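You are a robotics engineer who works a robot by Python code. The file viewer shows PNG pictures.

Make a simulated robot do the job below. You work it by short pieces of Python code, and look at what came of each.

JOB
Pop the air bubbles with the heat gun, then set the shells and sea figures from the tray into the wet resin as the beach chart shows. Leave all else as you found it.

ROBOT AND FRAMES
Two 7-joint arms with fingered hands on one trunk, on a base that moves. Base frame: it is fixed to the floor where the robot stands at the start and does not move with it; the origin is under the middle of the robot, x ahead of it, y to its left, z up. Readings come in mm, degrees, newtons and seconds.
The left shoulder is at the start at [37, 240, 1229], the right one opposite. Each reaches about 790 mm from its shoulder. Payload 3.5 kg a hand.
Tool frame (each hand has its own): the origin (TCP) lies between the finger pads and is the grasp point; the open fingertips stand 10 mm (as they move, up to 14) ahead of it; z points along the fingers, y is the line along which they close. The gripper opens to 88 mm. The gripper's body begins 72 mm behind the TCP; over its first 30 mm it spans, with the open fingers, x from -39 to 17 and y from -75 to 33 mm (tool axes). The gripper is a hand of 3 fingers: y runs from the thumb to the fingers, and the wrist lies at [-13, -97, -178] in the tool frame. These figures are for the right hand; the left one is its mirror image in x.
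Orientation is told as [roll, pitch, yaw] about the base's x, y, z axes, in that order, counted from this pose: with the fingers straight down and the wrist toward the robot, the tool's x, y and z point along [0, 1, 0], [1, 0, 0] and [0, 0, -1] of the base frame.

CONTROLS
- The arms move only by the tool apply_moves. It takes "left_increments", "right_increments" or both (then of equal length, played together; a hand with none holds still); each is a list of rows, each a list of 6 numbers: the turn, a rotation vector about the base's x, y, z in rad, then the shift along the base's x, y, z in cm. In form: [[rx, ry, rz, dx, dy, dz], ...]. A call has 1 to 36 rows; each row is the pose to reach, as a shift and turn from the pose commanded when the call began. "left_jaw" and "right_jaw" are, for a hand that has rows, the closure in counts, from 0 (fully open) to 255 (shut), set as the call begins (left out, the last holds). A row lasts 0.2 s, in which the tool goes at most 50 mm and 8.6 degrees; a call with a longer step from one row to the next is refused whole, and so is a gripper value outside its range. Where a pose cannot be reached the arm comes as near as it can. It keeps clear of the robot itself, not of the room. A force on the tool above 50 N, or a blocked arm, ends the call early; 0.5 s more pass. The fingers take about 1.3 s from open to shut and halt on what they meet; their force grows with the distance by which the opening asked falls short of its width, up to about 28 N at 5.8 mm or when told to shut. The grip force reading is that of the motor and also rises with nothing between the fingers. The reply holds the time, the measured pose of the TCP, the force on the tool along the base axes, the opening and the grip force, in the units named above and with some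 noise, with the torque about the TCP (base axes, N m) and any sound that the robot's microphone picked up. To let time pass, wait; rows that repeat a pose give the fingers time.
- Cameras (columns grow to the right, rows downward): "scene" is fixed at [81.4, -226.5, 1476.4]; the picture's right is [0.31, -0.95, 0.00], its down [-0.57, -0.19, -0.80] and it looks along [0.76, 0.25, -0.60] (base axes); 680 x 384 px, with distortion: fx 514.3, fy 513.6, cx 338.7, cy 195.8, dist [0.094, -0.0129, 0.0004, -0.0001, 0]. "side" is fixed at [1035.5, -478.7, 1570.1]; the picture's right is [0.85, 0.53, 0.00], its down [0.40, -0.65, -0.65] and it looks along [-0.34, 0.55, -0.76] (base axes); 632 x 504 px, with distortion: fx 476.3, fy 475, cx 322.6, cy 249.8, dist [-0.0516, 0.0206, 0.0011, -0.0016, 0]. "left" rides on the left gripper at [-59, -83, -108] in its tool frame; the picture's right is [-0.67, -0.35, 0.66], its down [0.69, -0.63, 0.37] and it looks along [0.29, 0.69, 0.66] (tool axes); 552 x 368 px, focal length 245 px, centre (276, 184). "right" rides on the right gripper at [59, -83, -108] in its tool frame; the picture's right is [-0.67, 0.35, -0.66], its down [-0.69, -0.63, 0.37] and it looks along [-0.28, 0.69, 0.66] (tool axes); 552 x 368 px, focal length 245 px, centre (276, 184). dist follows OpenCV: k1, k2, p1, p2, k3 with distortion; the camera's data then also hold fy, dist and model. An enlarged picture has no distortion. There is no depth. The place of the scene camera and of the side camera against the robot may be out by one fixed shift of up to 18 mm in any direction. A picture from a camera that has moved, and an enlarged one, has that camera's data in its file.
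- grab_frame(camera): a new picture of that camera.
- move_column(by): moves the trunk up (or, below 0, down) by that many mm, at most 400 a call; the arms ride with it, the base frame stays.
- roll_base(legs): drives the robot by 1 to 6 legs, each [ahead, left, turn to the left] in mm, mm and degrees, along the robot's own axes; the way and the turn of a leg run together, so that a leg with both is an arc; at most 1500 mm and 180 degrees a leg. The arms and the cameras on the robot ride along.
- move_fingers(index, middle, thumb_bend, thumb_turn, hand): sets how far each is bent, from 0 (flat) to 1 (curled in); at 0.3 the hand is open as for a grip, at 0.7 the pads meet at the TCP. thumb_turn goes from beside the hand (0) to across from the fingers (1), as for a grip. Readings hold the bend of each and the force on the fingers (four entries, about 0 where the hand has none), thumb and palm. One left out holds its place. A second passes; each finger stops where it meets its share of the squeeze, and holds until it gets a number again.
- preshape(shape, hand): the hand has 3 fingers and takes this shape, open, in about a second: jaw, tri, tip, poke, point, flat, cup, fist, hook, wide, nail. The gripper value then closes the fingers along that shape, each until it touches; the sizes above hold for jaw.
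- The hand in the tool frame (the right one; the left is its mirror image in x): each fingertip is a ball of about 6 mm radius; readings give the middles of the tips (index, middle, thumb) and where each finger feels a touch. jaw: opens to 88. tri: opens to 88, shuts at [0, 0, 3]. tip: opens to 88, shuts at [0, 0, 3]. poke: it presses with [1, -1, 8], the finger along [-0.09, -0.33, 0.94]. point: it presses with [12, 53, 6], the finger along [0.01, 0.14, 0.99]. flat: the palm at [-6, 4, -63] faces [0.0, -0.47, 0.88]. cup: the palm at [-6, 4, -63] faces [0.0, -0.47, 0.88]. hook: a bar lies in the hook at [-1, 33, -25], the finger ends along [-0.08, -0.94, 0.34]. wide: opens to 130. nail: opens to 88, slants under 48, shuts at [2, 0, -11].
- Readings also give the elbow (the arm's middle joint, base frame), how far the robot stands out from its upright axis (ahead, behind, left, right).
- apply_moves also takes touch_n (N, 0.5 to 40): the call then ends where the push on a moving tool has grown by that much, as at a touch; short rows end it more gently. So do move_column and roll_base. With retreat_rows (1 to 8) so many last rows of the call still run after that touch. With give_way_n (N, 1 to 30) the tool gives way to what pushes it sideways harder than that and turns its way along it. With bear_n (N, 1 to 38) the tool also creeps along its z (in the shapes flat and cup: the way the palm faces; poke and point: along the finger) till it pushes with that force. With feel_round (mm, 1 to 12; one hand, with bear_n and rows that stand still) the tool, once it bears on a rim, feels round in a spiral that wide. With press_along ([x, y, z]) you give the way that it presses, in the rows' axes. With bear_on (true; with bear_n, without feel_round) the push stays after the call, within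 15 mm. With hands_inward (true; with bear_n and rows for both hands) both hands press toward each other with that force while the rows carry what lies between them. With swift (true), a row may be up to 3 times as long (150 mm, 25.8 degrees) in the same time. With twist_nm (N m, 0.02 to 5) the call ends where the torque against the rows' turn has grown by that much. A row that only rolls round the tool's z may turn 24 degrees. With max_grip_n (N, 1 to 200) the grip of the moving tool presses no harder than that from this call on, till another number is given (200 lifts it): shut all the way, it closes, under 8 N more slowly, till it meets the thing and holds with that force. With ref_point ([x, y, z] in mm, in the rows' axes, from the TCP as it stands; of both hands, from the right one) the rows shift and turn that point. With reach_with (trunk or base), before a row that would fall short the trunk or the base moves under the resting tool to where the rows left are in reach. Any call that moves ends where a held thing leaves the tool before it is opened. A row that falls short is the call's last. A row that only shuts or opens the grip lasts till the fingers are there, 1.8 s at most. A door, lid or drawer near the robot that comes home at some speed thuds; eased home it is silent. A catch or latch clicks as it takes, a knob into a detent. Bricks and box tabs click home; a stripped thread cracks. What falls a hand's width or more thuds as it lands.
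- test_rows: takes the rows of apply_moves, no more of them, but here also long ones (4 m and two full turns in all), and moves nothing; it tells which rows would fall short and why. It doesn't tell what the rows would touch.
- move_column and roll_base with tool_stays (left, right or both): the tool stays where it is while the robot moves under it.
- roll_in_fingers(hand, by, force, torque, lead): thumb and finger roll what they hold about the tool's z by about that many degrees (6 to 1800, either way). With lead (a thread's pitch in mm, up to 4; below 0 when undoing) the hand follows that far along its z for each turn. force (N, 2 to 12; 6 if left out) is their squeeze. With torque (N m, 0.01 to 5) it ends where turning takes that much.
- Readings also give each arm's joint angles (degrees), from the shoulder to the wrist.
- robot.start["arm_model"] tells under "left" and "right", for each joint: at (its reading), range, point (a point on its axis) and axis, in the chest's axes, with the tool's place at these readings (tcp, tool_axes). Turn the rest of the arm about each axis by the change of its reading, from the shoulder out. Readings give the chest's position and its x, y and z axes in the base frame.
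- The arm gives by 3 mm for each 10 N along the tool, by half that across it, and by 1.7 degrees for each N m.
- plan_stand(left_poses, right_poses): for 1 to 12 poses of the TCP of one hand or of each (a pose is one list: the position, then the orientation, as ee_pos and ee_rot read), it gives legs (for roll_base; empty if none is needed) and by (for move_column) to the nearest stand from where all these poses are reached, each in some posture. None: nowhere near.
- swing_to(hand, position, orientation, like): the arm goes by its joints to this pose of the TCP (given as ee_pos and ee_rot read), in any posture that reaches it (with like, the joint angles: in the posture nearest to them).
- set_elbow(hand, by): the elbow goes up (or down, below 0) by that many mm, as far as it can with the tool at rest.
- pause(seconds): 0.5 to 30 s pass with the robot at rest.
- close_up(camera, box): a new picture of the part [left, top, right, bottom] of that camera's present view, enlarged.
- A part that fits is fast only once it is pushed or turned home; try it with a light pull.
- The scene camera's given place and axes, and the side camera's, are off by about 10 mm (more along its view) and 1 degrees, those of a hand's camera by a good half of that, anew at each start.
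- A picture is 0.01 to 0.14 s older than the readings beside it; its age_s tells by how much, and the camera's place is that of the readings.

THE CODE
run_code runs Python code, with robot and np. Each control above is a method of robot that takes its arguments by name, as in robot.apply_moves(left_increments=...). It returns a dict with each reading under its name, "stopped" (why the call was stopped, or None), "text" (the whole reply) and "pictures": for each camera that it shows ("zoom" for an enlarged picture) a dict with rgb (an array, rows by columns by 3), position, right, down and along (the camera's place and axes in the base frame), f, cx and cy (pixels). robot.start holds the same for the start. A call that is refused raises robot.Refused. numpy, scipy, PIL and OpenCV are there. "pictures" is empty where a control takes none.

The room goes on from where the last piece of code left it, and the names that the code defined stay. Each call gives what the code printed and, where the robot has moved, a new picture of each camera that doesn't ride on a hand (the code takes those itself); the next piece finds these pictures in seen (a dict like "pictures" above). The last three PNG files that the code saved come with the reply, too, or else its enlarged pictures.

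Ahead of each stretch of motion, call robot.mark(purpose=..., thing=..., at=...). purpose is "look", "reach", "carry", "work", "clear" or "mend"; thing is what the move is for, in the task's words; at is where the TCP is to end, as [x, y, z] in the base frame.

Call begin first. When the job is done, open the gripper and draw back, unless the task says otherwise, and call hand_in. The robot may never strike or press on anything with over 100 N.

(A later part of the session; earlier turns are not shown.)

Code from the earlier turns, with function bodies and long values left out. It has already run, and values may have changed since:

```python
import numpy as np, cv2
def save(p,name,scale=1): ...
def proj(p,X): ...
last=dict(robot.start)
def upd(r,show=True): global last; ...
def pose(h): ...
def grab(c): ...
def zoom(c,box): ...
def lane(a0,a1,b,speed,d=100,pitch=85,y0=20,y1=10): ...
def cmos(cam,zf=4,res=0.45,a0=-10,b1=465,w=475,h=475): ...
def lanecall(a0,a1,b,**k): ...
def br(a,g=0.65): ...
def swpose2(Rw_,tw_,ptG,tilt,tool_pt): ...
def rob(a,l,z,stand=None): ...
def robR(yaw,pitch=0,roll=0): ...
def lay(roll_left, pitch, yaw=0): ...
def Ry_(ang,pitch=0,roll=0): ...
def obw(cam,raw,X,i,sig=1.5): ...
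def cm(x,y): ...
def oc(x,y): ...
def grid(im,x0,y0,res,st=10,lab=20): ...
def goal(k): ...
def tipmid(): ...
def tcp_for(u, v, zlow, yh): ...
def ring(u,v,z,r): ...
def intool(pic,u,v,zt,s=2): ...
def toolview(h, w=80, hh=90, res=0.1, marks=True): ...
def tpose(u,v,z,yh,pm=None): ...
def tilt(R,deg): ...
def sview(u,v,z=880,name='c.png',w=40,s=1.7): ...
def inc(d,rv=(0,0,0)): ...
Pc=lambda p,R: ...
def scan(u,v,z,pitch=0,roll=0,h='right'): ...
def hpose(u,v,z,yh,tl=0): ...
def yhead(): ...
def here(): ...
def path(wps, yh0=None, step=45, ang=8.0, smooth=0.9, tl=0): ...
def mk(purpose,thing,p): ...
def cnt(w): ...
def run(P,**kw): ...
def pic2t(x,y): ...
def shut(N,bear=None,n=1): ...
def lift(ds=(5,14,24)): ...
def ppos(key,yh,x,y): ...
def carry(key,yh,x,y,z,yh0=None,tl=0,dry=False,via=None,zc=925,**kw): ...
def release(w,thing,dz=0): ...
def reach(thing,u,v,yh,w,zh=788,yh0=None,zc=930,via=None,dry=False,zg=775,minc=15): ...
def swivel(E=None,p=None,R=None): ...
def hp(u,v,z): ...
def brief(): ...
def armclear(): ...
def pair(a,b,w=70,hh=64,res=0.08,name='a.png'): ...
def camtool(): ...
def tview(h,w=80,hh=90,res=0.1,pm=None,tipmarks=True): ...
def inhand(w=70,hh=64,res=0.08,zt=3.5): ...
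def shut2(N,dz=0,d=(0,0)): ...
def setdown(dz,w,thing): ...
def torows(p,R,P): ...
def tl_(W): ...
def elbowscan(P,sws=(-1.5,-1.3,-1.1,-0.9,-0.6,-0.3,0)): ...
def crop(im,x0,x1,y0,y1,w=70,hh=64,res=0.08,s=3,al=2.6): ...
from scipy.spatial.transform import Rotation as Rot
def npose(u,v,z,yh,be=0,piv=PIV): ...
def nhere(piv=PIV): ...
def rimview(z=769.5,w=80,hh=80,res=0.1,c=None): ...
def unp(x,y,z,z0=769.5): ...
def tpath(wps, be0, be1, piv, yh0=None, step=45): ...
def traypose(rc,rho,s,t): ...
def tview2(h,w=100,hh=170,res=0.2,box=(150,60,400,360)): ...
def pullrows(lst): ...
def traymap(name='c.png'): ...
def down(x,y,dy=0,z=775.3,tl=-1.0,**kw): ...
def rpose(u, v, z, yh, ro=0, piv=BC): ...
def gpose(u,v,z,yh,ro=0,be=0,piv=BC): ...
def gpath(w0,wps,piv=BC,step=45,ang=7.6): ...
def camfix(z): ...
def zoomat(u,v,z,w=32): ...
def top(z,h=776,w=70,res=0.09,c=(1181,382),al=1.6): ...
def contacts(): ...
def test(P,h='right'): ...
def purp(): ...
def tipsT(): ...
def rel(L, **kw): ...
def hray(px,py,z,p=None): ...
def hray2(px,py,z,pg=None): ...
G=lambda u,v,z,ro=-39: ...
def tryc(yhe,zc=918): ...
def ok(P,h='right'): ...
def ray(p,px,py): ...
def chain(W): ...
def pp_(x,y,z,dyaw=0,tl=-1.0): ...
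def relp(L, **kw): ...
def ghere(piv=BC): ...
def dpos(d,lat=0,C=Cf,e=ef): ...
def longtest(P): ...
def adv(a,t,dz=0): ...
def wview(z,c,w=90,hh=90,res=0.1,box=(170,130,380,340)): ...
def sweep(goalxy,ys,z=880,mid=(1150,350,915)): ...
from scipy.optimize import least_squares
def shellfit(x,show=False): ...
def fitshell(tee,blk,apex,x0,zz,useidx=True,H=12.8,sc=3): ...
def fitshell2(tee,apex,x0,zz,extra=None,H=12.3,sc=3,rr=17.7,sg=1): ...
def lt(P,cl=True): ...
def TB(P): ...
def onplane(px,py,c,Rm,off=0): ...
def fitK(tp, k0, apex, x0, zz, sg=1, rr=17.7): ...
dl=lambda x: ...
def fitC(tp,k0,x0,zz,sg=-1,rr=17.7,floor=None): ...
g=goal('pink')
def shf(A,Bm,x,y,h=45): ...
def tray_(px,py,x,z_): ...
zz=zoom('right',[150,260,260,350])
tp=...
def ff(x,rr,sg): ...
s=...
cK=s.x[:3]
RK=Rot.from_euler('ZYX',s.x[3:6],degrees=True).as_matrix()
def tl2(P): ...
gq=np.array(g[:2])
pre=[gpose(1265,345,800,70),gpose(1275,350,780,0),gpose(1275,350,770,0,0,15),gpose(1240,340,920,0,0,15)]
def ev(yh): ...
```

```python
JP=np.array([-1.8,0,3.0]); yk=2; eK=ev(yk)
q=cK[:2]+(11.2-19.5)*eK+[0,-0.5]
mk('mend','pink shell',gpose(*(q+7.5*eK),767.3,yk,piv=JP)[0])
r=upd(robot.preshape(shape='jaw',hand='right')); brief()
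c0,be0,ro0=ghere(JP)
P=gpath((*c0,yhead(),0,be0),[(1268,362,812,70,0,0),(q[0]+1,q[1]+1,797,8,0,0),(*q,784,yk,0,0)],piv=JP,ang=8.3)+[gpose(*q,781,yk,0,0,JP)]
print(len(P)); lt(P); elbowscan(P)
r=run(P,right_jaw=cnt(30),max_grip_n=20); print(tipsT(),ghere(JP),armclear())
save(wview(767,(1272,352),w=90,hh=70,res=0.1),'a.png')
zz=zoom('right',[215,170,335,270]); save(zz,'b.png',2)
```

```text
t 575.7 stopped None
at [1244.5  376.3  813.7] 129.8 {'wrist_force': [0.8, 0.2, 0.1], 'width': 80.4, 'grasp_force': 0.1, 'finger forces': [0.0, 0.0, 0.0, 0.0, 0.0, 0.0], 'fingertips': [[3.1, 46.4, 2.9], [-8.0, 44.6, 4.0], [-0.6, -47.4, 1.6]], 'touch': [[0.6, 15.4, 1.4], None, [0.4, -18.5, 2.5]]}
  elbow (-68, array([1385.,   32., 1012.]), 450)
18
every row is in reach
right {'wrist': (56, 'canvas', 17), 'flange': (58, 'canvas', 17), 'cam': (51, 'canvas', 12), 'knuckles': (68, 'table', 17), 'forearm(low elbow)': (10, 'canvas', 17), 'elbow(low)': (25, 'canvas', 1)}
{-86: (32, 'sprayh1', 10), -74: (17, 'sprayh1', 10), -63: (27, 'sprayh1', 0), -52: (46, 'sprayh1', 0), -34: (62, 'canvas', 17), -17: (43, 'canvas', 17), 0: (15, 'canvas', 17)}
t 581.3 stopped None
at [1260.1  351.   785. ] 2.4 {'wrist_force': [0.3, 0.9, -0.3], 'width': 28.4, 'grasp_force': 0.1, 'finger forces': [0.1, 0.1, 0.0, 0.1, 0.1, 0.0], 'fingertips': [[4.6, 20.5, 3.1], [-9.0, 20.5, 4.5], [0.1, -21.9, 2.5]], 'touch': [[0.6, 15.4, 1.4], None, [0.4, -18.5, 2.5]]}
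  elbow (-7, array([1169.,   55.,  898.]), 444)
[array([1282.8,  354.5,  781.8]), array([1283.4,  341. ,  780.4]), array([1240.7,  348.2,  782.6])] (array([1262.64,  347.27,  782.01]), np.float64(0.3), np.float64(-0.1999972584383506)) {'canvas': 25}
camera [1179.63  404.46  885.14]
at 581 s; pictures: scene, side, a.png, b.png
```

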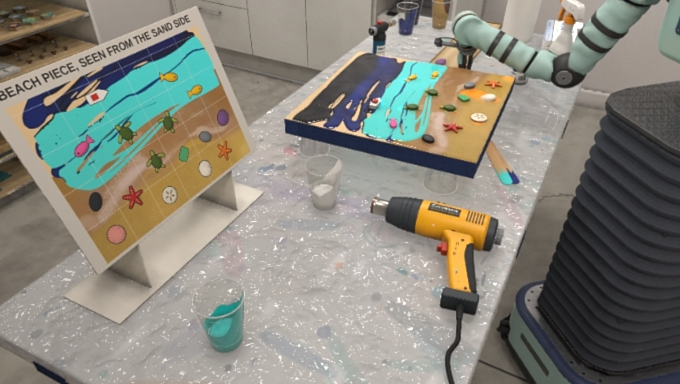

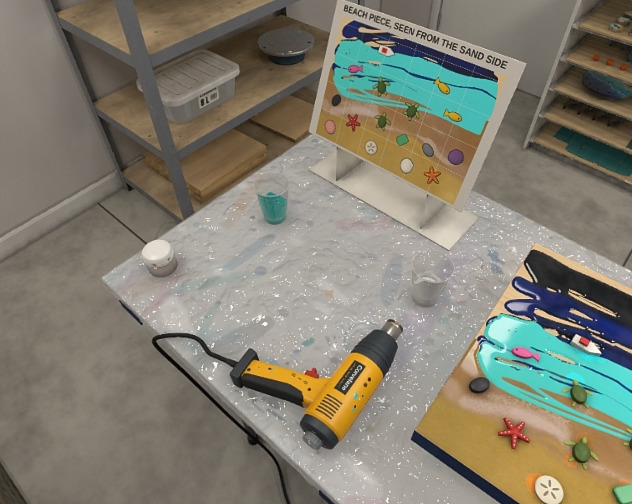

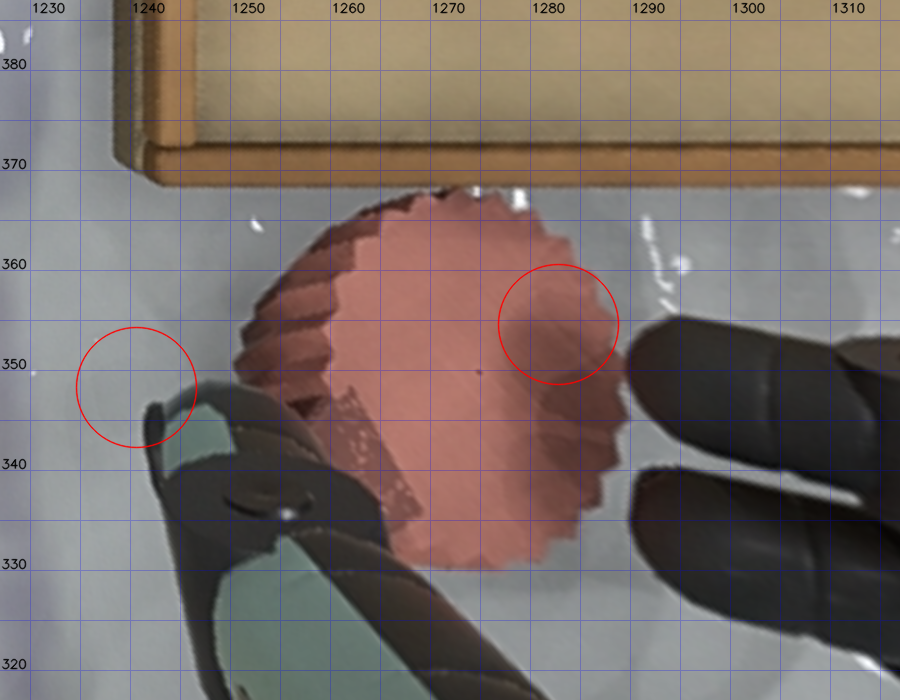

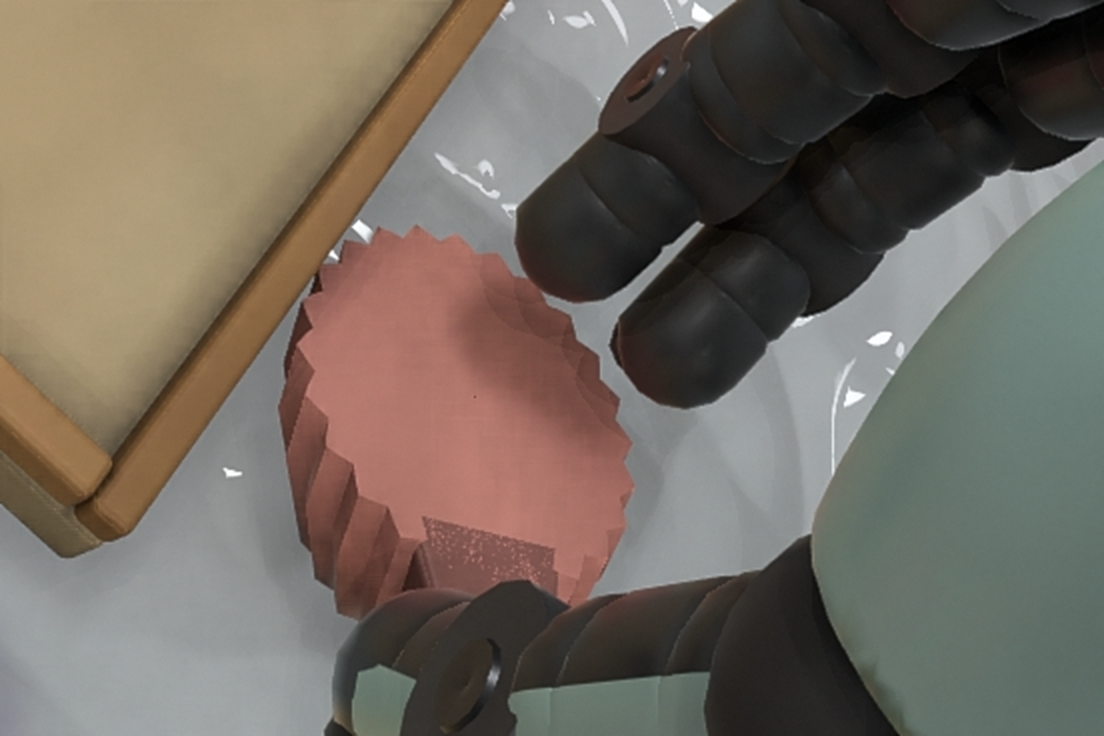

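```python
print(last['right_joint angles'])
r=upd(robot.set_elbow(hand='right',by=55)); brief(); print(armclear(), last['right_joint angles'])
cS=np.array([1273.0,350.7]); q=cS+(11.2-20.5)*eK
c0,be0,ro0=ghere(JP); print(c0)
P=[gpose(*(q+a*eK),z,yk,0,0,JP) for a,z in ((0,777),(0,773),(1.2,770.6),(3.5,768.6),(6,767.5),(7.3,767.1))]
elbowscan(P)
```

```text
[13.7, 15.3, 47.0, 93.5, 15.6, -132.0, 125.1]
t 582.5 stopped None
at [1260.5  351.4  784.9] 2.5 {'wrist_force': [1.2, -0.7, 0.0], 'width': 28.4, 'grasp_force': 0.0, 'finger forces': [0.1, 0.0, 0.0, 0.1, 0.1, 0.0], 'fingertips': [[4.6, 20.5, 3.1], [-9.0, 20.5, 4.5], [0.1, -21.9, 2.5]], 'touch': [[0.6, 15.4, 1.4], None, [0.4, -18.5, 2.5]]}
  elbow (-47, array([1289.,   77.,  950.]), 444)
{'canvas': 62} [-1.5, 39.7, 19.7, 92.7, 64.0, -146.5, 167.0]
[1263.1   347.67  781.9 ]
{-86: (54, 'sprayh1', 5), -74: (43, 'sprayh1', 5), -63: (52, 'sprayh1', 5), -52: (54, 'canvas', 3), -34: (54, 'canvas', 3), -17: (40, 'canvas', 2), 0: (13, 'canvas', 3)}
at 582 s; pictures: scene, side
```

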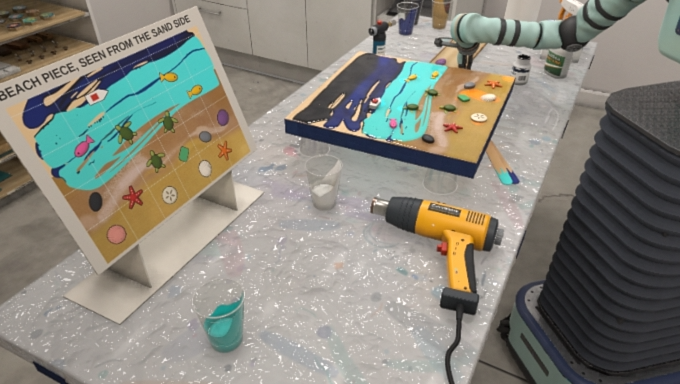

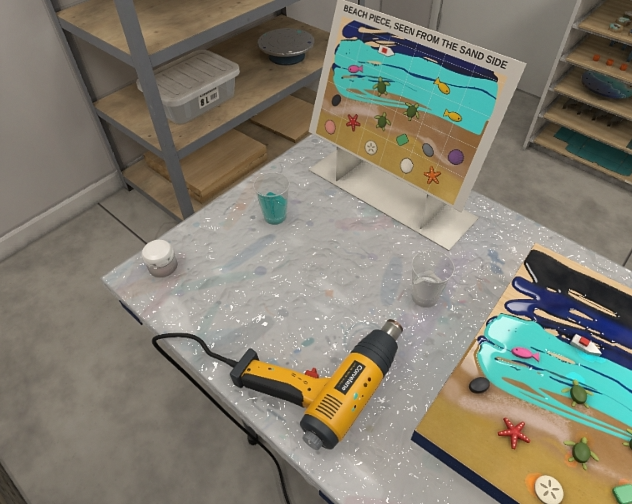

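```python
P=[gpose(*(q+a*eK),z,yk,0,0,JP) for a,z in ((0,777),(0,773.3),(1.2,771),(3.5,769.1),(6,768),(7.0,767.7))]
r=run(P); print(tipsT(),ghere(JP),armclear())
zz=zoom('right',[215,170,335,270]); save(zz,'b.png',2)
```

```text
t 583.9 stopped None
at [1268.1  355.3  770.2] 2.0 {'wrist_force': [1.1, 0.5, 1.3], 'width': 28.3, 'grasp_force': 0.1, 'finger forces': [0.1, 0.3, 0.0, 0.0, 0.0, 0.0], 'fingertips': [[4.6, 20.5, 3.1], [-9.4, 20.4, 4.5], [0.1, -21.9, 2.5]], 'touch': [None, [-4.7, 19.1, 10.2], None]}
  elbow (-42, array([1277.,   68.,  937.]), 456)
[array([1290.9,  358.7,  767. ]), array([1291.3,  344.7,  765.6]), array([1248.6,  352.7,  767.8])] (array([1270.6 ,  351.61,  767.2 ]), np.float64(0.29999999999999993), np.float64(0.0)) {'canvas': 56}
at 584 s; pictures: scene, side, b.png
```

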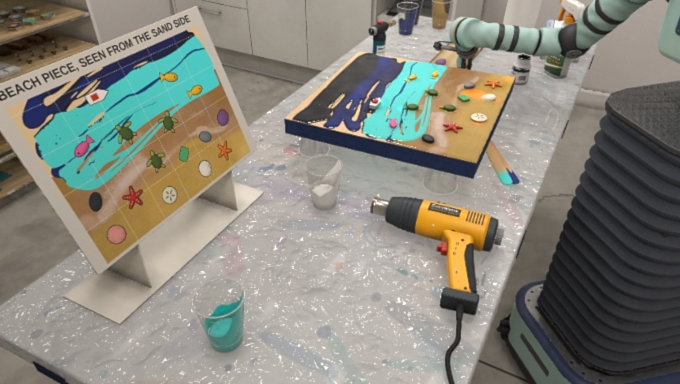

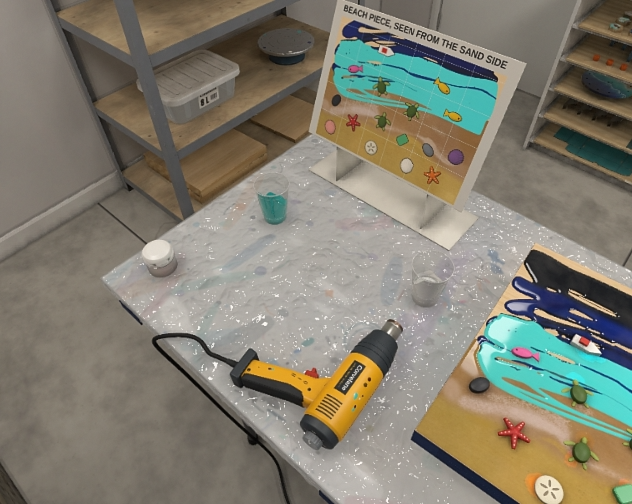

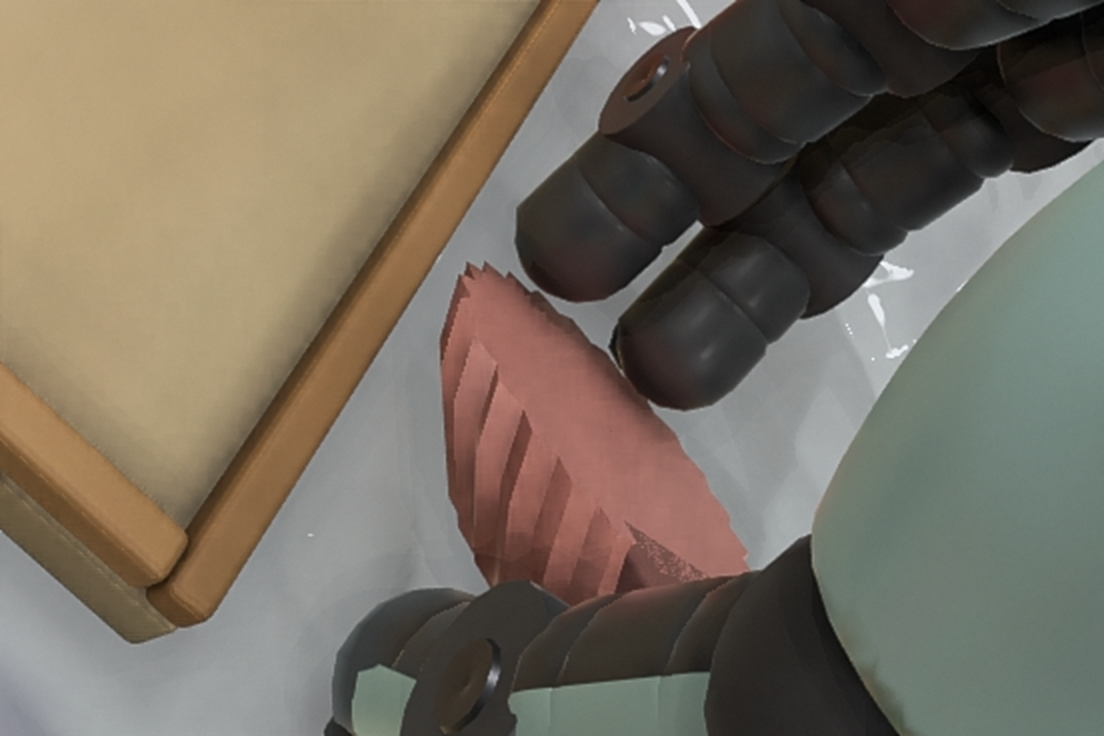

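```python
r=rel([(0,0,0.6),(0,0,0.8),(0,0,1.0),(0,0,1.2)],right_jaw=255,max_grip_n=1.6); contacts(); print(tipsT(),ghere(JP))
zz=zoom('right',[215,170,335,270]); save(zz,'b.png',2)
```

```text
at [1268.9  354.8  771.3] 2.0 {'wrist_force': [-0.9, -0.4, 0.6], 'width': 5.2, 'grasp_force': 1.2, 'finger forces': [1.5, 0.1, 0.0, 0.0, 1.6, 0.0], 'fingertips': [[5.2, 5.8, 4.0], [-9.6, 17.3, 2.7], [0.7, -8.0, 2.7]], 'touch': [[3.4, 0.6, 2.6], None, [1.2, -3.5, 2.6]]}
  elbow (-35, array([1258.,   62.,  925.]), 455)
0 [-1.8 -5.2 -1.4] world -5.1 -2.0 1.4
2 [ 0.5  4.5 -0.1] world 4.5 0.7 0.1
[array([1276.9,  358.2,  767.3]), array([1289. ,  343.9,  768.5]), array([1263.3,  353.3,  768.6])] (array([1271.41,  351.04,  768.3 ]), np.float64(0.29999999999999993), np.float64(0.0))
at 586 s; pictures: scene, side, b.png
```

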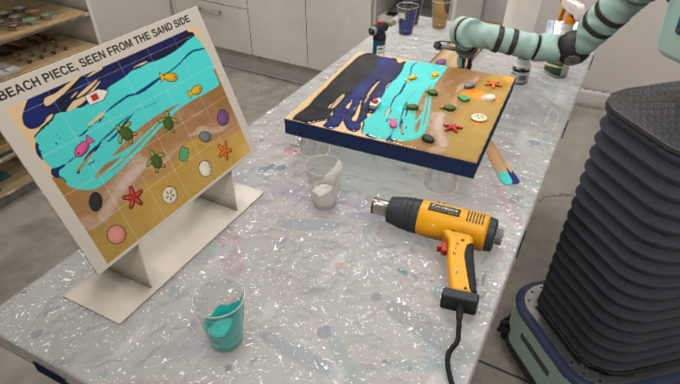

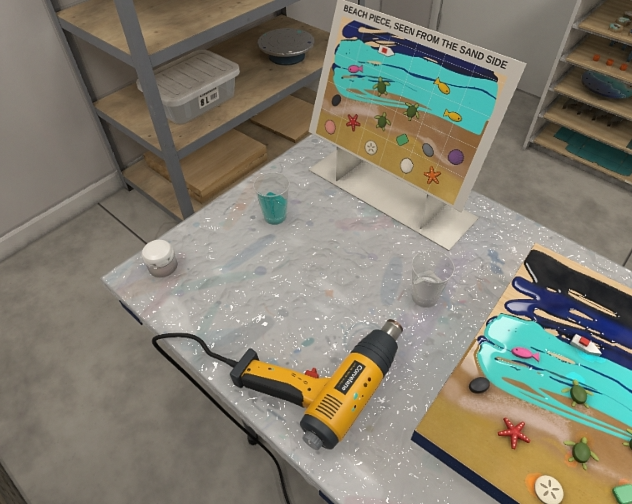

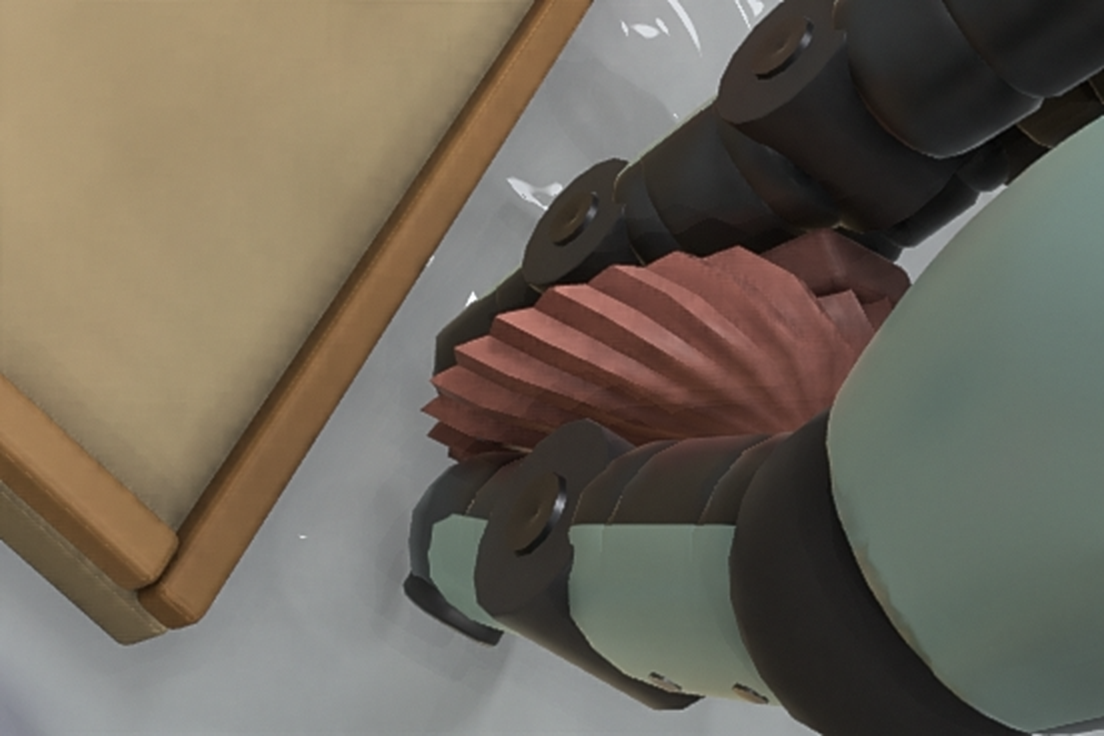

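```python
tp=np.array([(426,434),(420,410),(429,379),(454,347),(495,316),(551,287),(611,265),(674,251),(738,246)],float)/2
def fitS(tp,k0,x0,zz,sg=-1,rr=17.7,floor=None,extra=None):
    def f(x):
        c=x[:3]; Rm=Rot.from_rotvec(x[3:6]).as_matrix()@x0[1]
        a=np.radians(180+sg*15*(np.arange(len(tp))-k0))
        m=np.c_[rr*np.cos(a),rr*np.sin(a),0*a]; ob=tp
        if extra: m=np.vstack([m,[e[0] for e in extra]]); ob=np.vstack([tp,np.array([e[1] for e in extra])/2])
        ex=[] if floor is None else [(c[2]-rr*np.hypot(Rm[0,2],Rm[1,2])-floor)*1.0]
        return np.r_[(proj(zz,TB(c+m@Rm.T))-ob).ravel(),ex]
    s=least_squares(f,np.r_[x0[0],0,0,0]); c=s.x[:3]; Rm=Rot.from_rotvec(s.x[3:6]).as_matrix()@x0[1]
    n=Rm[:,2]; dn=-np.array([0,0,1.])+n*n[2]; dn/=np.linalg.norm(dn); L=c+rr*dn; fall=np.degrees(np.arctan2(-n[1],-n[0]))
    xs=np.r_[ev(fall+90),0]; psi=np.degrees(np.arctan2(Rm[:,0]@xs,Rm[:,0]@dn))
    p,R=pose('right')
    print('centre',c.round(1),'L',L.round(1),'tilt %.0f fall %.0f psi %.0f'%(np.degrees(np.arccos(-n[2])),fall%360,psi),'rms',np.sqrt((s.fun**2).mean()).round(2),'in tool',(R.T@(TB(c[None])[0]-p)).round(1))
    print('   balls in shell',[((t-c)@Rm).round(1) for t in tipsT()],'block',[(proj(zz,TB((c+Rm@np.array(m))[None]))[0]*2).round() for m in [(-20.5,5.6,0),(-20.5,-5.6,0)]])
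    return c,Rm
def Rstand(fall,rho,psi):
    e=np.r_[ev(fall),0]; xs=np.r_[ev(fall+90),0]; r_=np.radians(rho)
    dn=-(e*np.cos(r_)+np.array([0,0,1.])*np.sin(r_)); n=-e*np.sin(r_)+np.array([0,0,1.])*np.cos(r_)
    f_=dn*np.cos(np.radians(psi))+xs*np.sin(np.radians(psi)); return np.c_[f_,np.cross(n,f_),n]
for k0 in (10,11):
    c2,R2=fitS(tp,k0,(np.array([1275,349,777.]),Rstand(20,78,27)),zz,floor=760)
```

```text
centre [1276.2  351.6  777.1] L [1273.   349.4  759.8] tilt 103 fall 35 psi 9 rms 0.36 in tool [-1.4  4.8 -5.8]
   balls in shell [array([ 9.3, -3.6, -6.4]), array([ 4.7, 14.6, -7.8]), array([11.7, -7. ,  7.5])] block [array([901., 265.]), array([821., 223.])]
centre [1276.2  351.6  777.1] L [1273.   349.4  759.8] tilt 103 fall 35 psi 24 rms 0.36 in tool [-1.4  4.8 -5.8]
   balls in shell [array([ 9.9, -1. , -6.4]), array([ 0.8, 15.3, -7.8]), array([13.1, -3.7,  7.5])] block [array([911., 296.]), array([870., 240.])]
at 586 s; pictures: none, as the robot has not moved
```

```python
c0,be0,ro0=ghere(JP)
P=[gpose(c0[0],c0[1]-dv,c0[2]+dz,yh,0,be,JP) for dv,dz,yh,be in ((0.5,0.5,6,2.5),(1.2,0.7,11,5),(2,0.7,15,7),(2,0.7,16,7))]
r=run(P,right_jaw=255,max_grip_n=1.6); contacts(); print(tipsT(),ghere(JP),armclear())
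zz=zoom('right',[215,170,335,270]); save(zz,'b.png',2)
```

```text
t 586.7 stopped None
at [1267.1  352.5  773.7] 16.2 {'wrist_force': [-0.5, -0.2, 0.7], 'width': 5.0, 'grasp_force': 2.1, 'finger forces': [2.0, 0.1, 0.1, 0.0, 2.2, 0.0], 'fingertips': [[5.2, 5.8, 4.0], [-9.6, 17.3, 2.7], [0.7, -8.0, 2.7]], 'touch': [[3.1, 0.5, 3.6], None, [3.0, -3.1, 1.3]]}
  elbow (-45, array([1299.,   49.,  940.]), 436)
0 [-2.1 -5.3 -0.4] world -4.4 -3.5 1.0
2 [ 2.3  4.9 -1.4] world 4.2 3.6 0.8
[array([1273.5,  357.7,  768.7]), array([1288.8,  346.7,  768.7]), array([1261.8,  349.6,  771.7])] (array([1270.07,  349.44,  770.42]), np.float64(6.699999999999999), np.float64(-0.09931706426748892)) {}
at 587 s; pictures: scene, side, b.png
```

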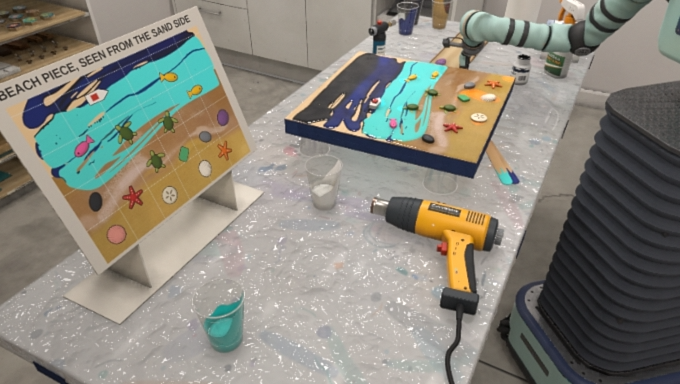

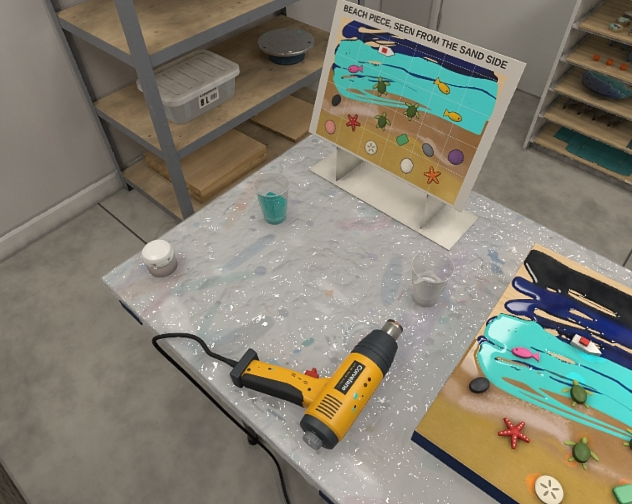

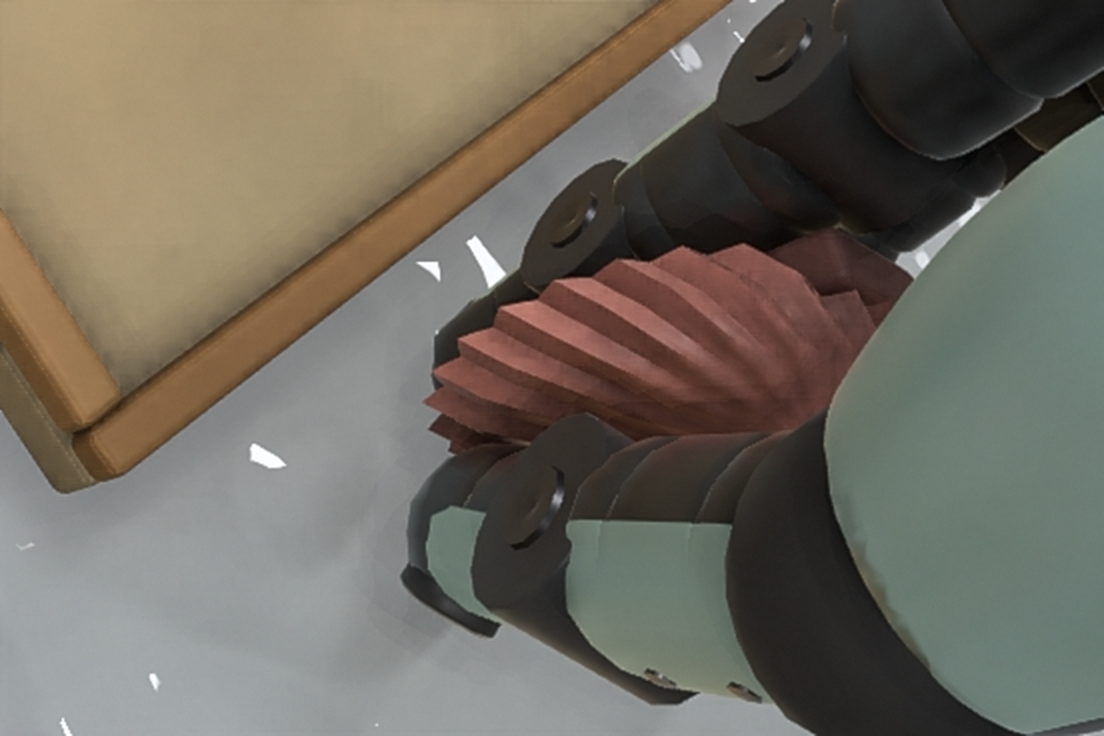

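```python
print(last['right_bend'])
r=upd(robot.move_fingers(middle=0.71,hand='right')); brief(); contacts(); print(last['right_bend'],tipsT())
zz=zoom('right',[215,170,335,270]); save(zz,'b.png',2)
```

```text
[0.68, 0.6, 0.69, 1.0]
t 587.6 stopped None
at [1267.1  352.4  773.7] 16.0 {'wrist_force': [-0.3, 0.0, -0.1], 'width': 0.0, 'grasp_force': 1.5, 'finger forces': [1.6, 0.0, 0.0, 0.1, 1.7, 0.0], 'fingertips': [[5.2, 5.8, 4.0], [-8.6, 14.4, 2.6], [0.6, -9.1, 2.1]], 'touch': [[3.4, 0.5, 2.6], None, [2.3, -3.2, 2.2]]}
  elbow (-45, array([1299.,   49.,  940.]), 436)
0 [-1.8 -5.3 -1.4] world -4.4 -3.1 2.0
2 [1.7 5.9 0.1] world 5.1 3.2 -0.8
[0.69, 0.61, 0.68, 1.0] [array([1273.6,  357.6,  768.7]), array([1285.8,  346.8,  769.1]), array([1260.8,  349.2,  772.4])]
at 588 s; pictures: scene, side, b.png
```

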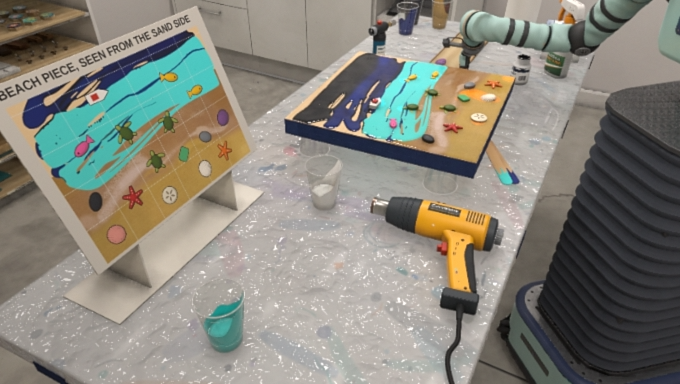

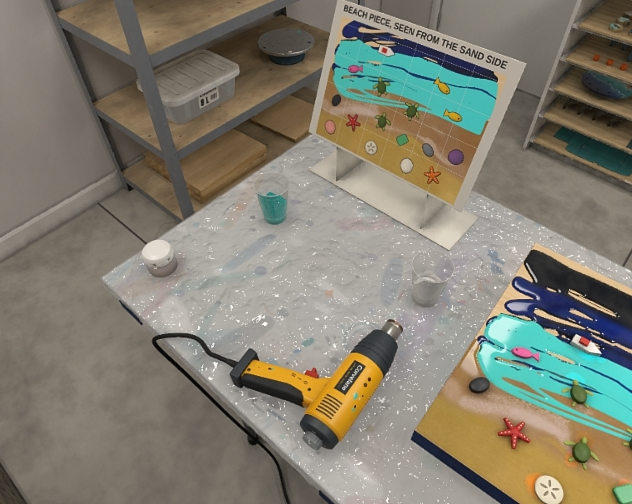

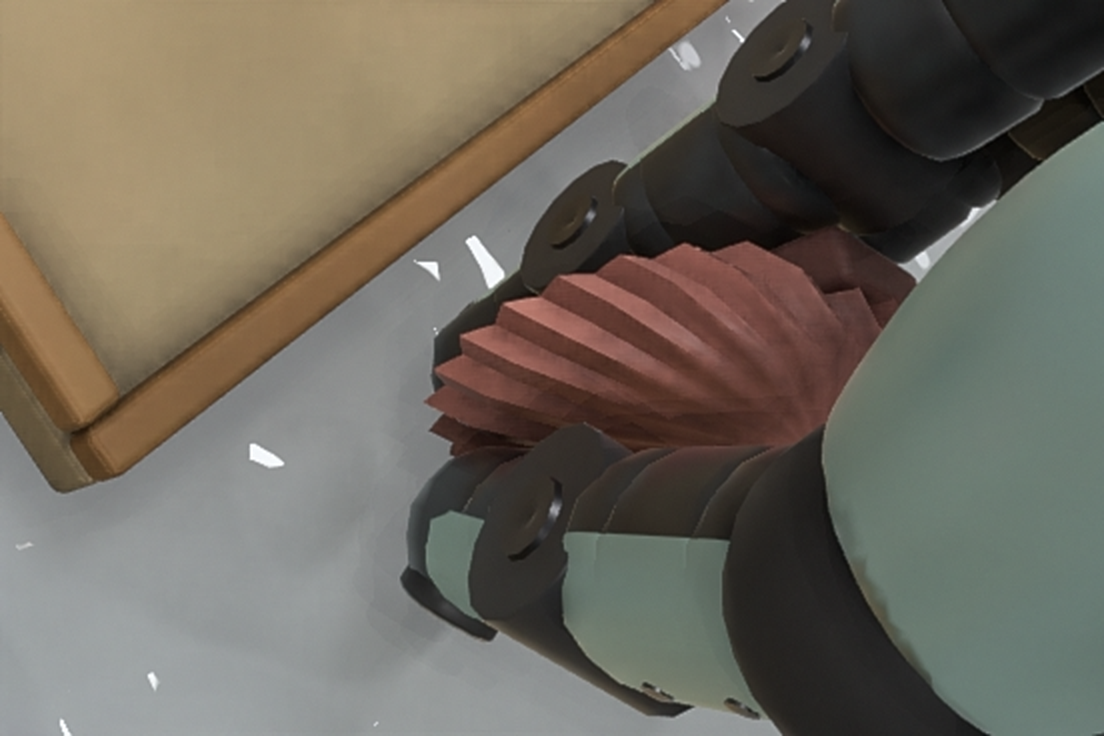

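```python
tp=np.array([(429,430),(424,401),(435,370),(461,337),(503,304),(560,275),(621,254),(684,243),(747,241)],float)/2
c2,R2=fitS(tp,10,(c2,Rstand(49,71,9)),zz)
c2,R2=fitS(tp,10,(c2,Rstand(49,71,9)),zz,floor=762)
```

```text
centre [1276.4  350.7  777.7] L [1272.4  346.3  761. ] tilt 110 fall 48 psi 14 rms 0.37 in tool [-2.2  5.5 -4.9]
   balls in shell [array([ 8.8, -4.7, -6. ]), array([ 4.4, 11. , -6.1]), array([11.1, -8. ,  9.2])] block [array([907., 270.]), array([830., 220.])]
centre [1276.1  350.8  778.1] L [1272.1  346.5  761.4] tilt 109 fall 47 psi 14 rms 0.4 in tool [-2.1  5.2 -5.3]
   balls in shell [array([ 9.1, -4.4, -6.2]), array([ 4.8, 11.3, -6.4]), array([11.3, -7.7,  9. ])] block [array([909., 270.]), array([831., 220.])]
at 588 s; pictures: none, as the robot has not moved
```

```python
r=upd(robot.move_fingers(thumb_bend=0.56,middle=0.61,hand='right')); brief(); print(last['right_bend'],tipsT())
zz=zoom('right',[215,170,335,270]); save(zz,'b.png',2)
```

```text
t 588.9 stopped None
at [1267.1  352.4  773.7] 16.0 {'wrist_force': [-0.7, 0.1, 0.2], 'width': 0.8, 'grasp_force': 0.6, 'finger forces': [0.3, 0.0, 0.0, 0.1, 0.3, 0.0], 'fingertips': [[4.1, 1.8, 3.6], [-9.5, 15.1, 3.4], [0.1, -14.0, 2.8]], 'touch': [[3.3, -3.1, 3.1], None, [1.1, -6.9, 1.1]]}
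  elbow (-45, array([1299.,   49.,  940.]), 436)
[0.7, 0.61, 0.66, 1.0] [array([1270.1,  355.5,  769.6]), array([1286.6,  346.1,  768.3]), array([1256.2,  347.3,  772.3])]
at 589 s; pictures: scene, side, b.png
```

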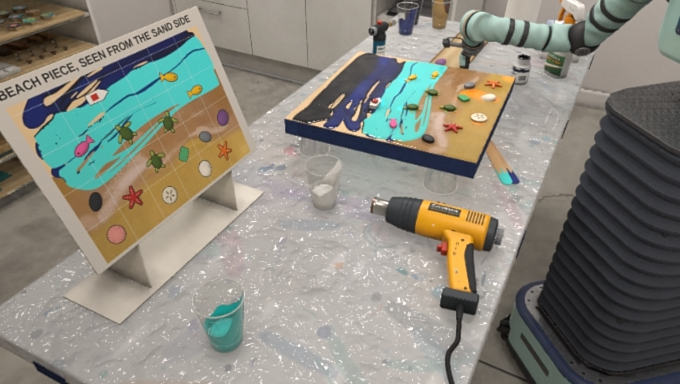

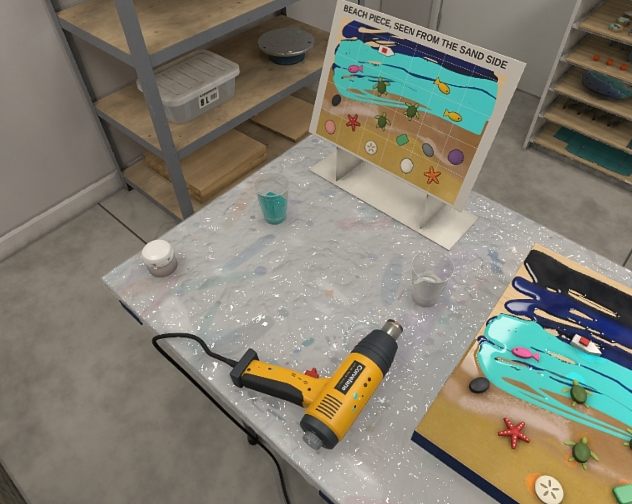

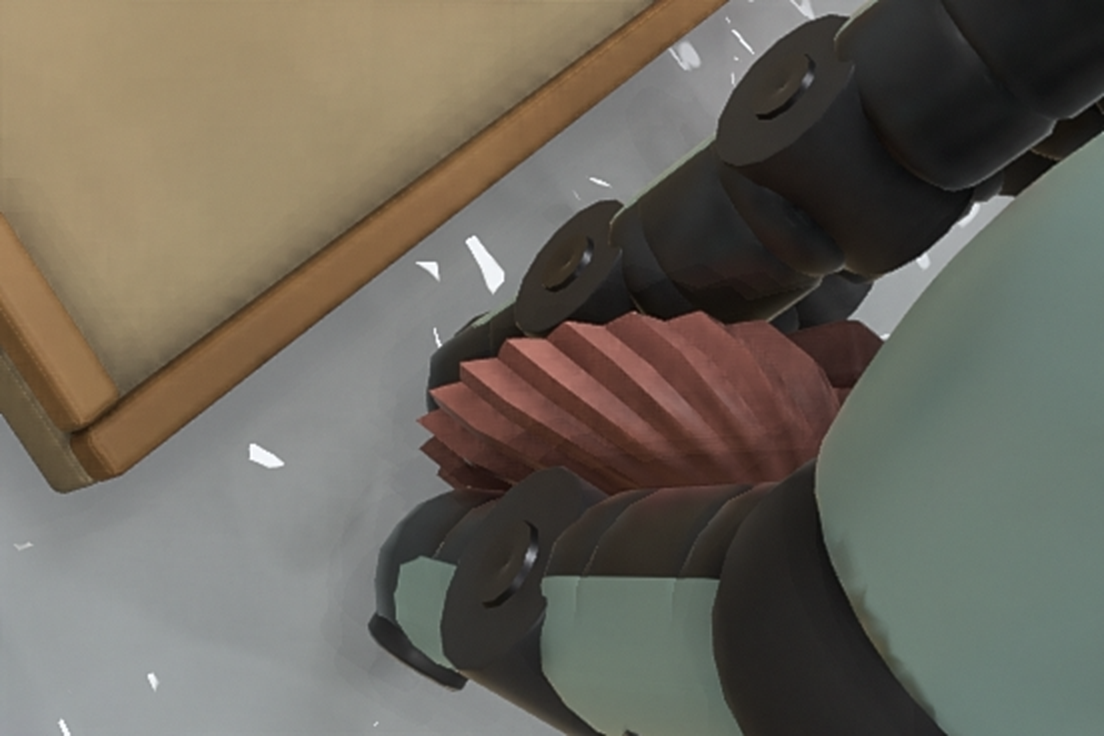

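```python
tp=np.array([(418,449),(416,420),(429,389),(461,361),(505,339),(567,321),(633,311),(700,310),(765,321)],float)/2
c2,R2=fitS(tp,10,(c2,Rstand(49,75,14)),zz)
c2,R2=fitS(tp,10,(c2,Rstand(49,75,14)),zz,floor=760)
```

```text
centre [1271.6  348.   779.5] L [1268.5  345.5  762.2] tilt 103 fall 39 psi 14 rms 0.41 in tool [-3.6  0.  -6.1]
   balls in shell [array([10.3, -4.5, -5.6]), array([  5.6,  12.5, -12.8]), array([11.7, -6.4, 10.5])] block [array([931., 381.]), array([855., 316.])]
centre [1272.3  347.7  778.5] L [1269.1  345.2  761.3] tilt 103 fall 39 psi 15 rms 0.56 in tool [-4.   0.7 -5.2]
   balls in shell [array([ 9.6, -5.2, -5.1]), array([  4.7,  11.8, -12.2]), array([11.2, -7.1, 11. ])] block [array([927., 381.]), array([853., 316.])]
at 589 s; pictures: none, as the robot has not moved
```

```python
r=upd(robot.move_fingers(thumb_bend=0.58,middle=0.71,hand='right')); brief(); print(last['right_bend'],tipsT())
zz=zoom('right',[215,170,335,270]); save(zz,'b.png',2)
```

```text
t 590.2 stopped None
at [1267.1  352.3  773.7] 16.0 {'wrist_force': [-0.3, -0.9, 0.7], 'width': 3.3, 'grasp_force': 0.1, 'finger forces': [0.1, 0.1, 0.1, 0.1, 0.0, 0.1], 'fingertips': [[4.4, -1.2, 2.0], [-9.3, 12.9, 2.6], [0.3, -18.5, 2.9]], 'touch': [[3.3, -3.1, 3.1], None, [1.1, -6.9, 1.1]]}
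  elbow (-45, array([1299.,   49.,  940.]), 436)
[0.71, 0.63, 0.6, 1.0] [array([1267.4,  354.9,  771.5]), array([1284.5,  345.6,  769.3]), array([1251.9,  346.2,  772.7])]
at 590 s; pictures: scene, side, b.png
```

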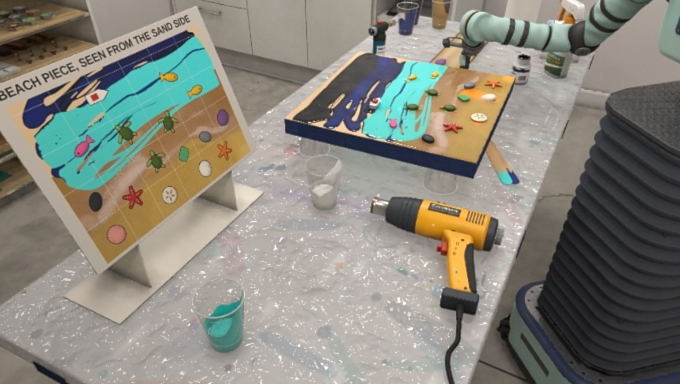

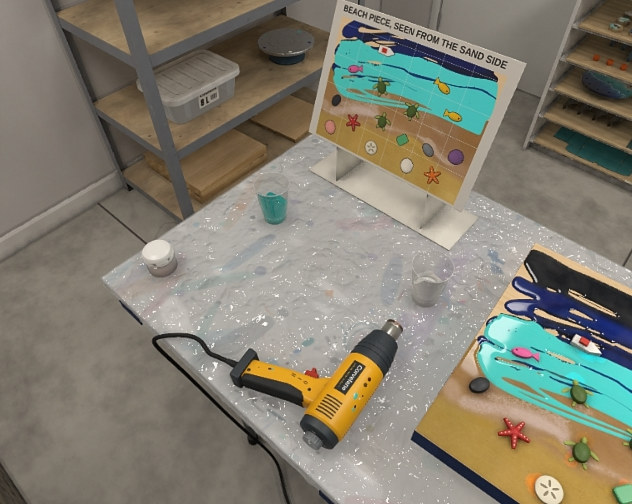

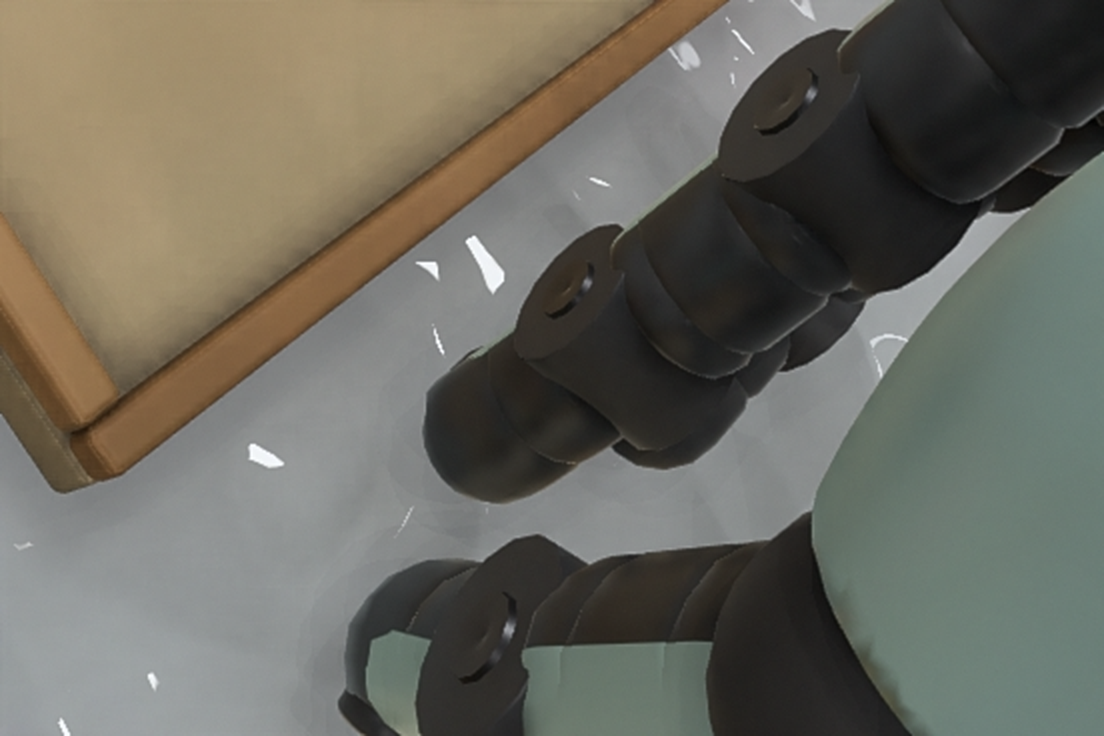

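```python
save(grab('right'),'a.png',2)
zs=zoom('scene',[420,0,580,110]); save(zs,'b.png',1.7)
```

```text
at 590 s; pictures: a.png, b.png
```

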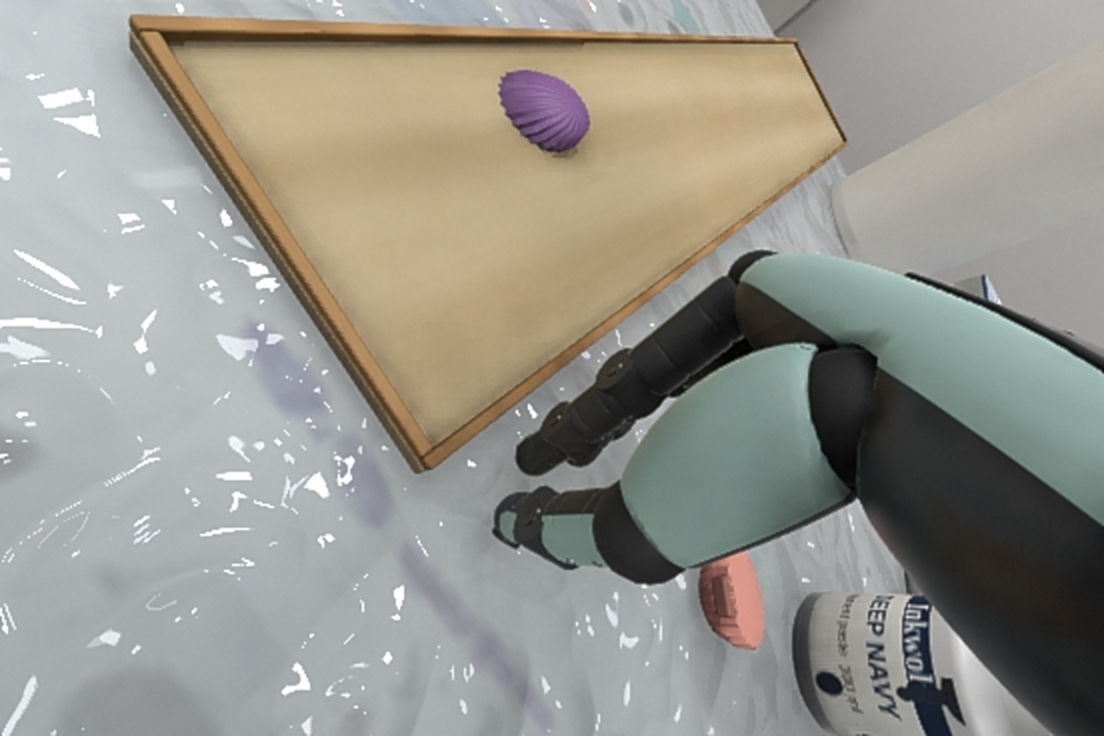

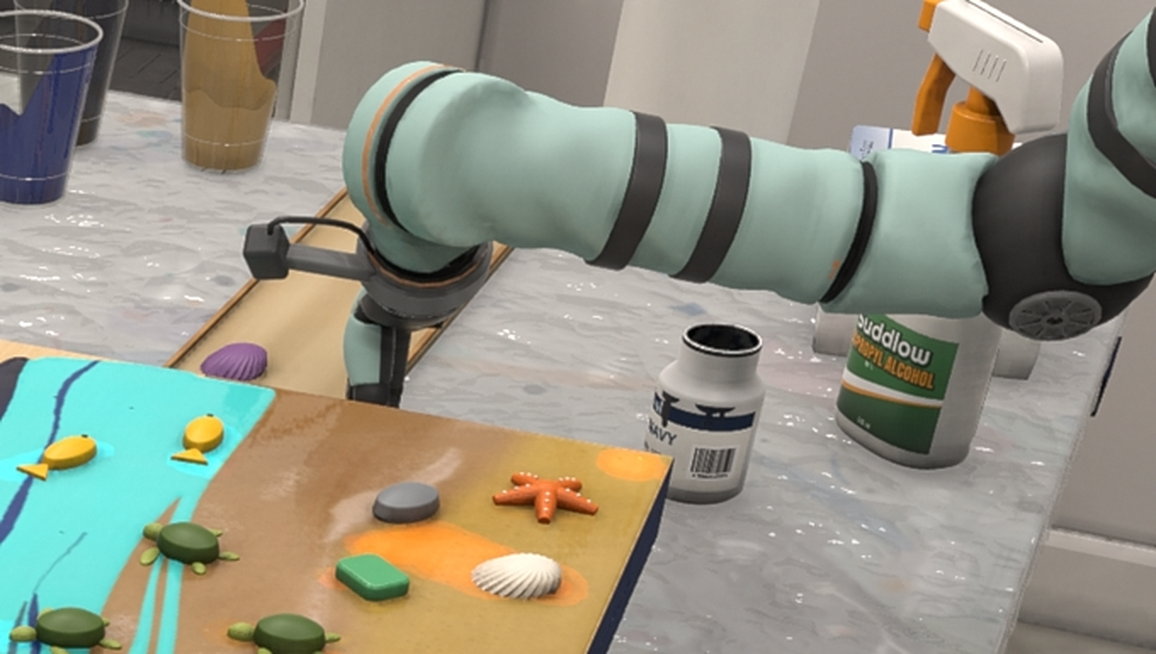

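```python
zz=zoom('right',[330,268,405,332]); save(zz,'b.png',2)
print(hray(366,301,769).round(1))
```

```text
[1306.3  263.8  769. ]
at 590 s; pictures: b.png
```

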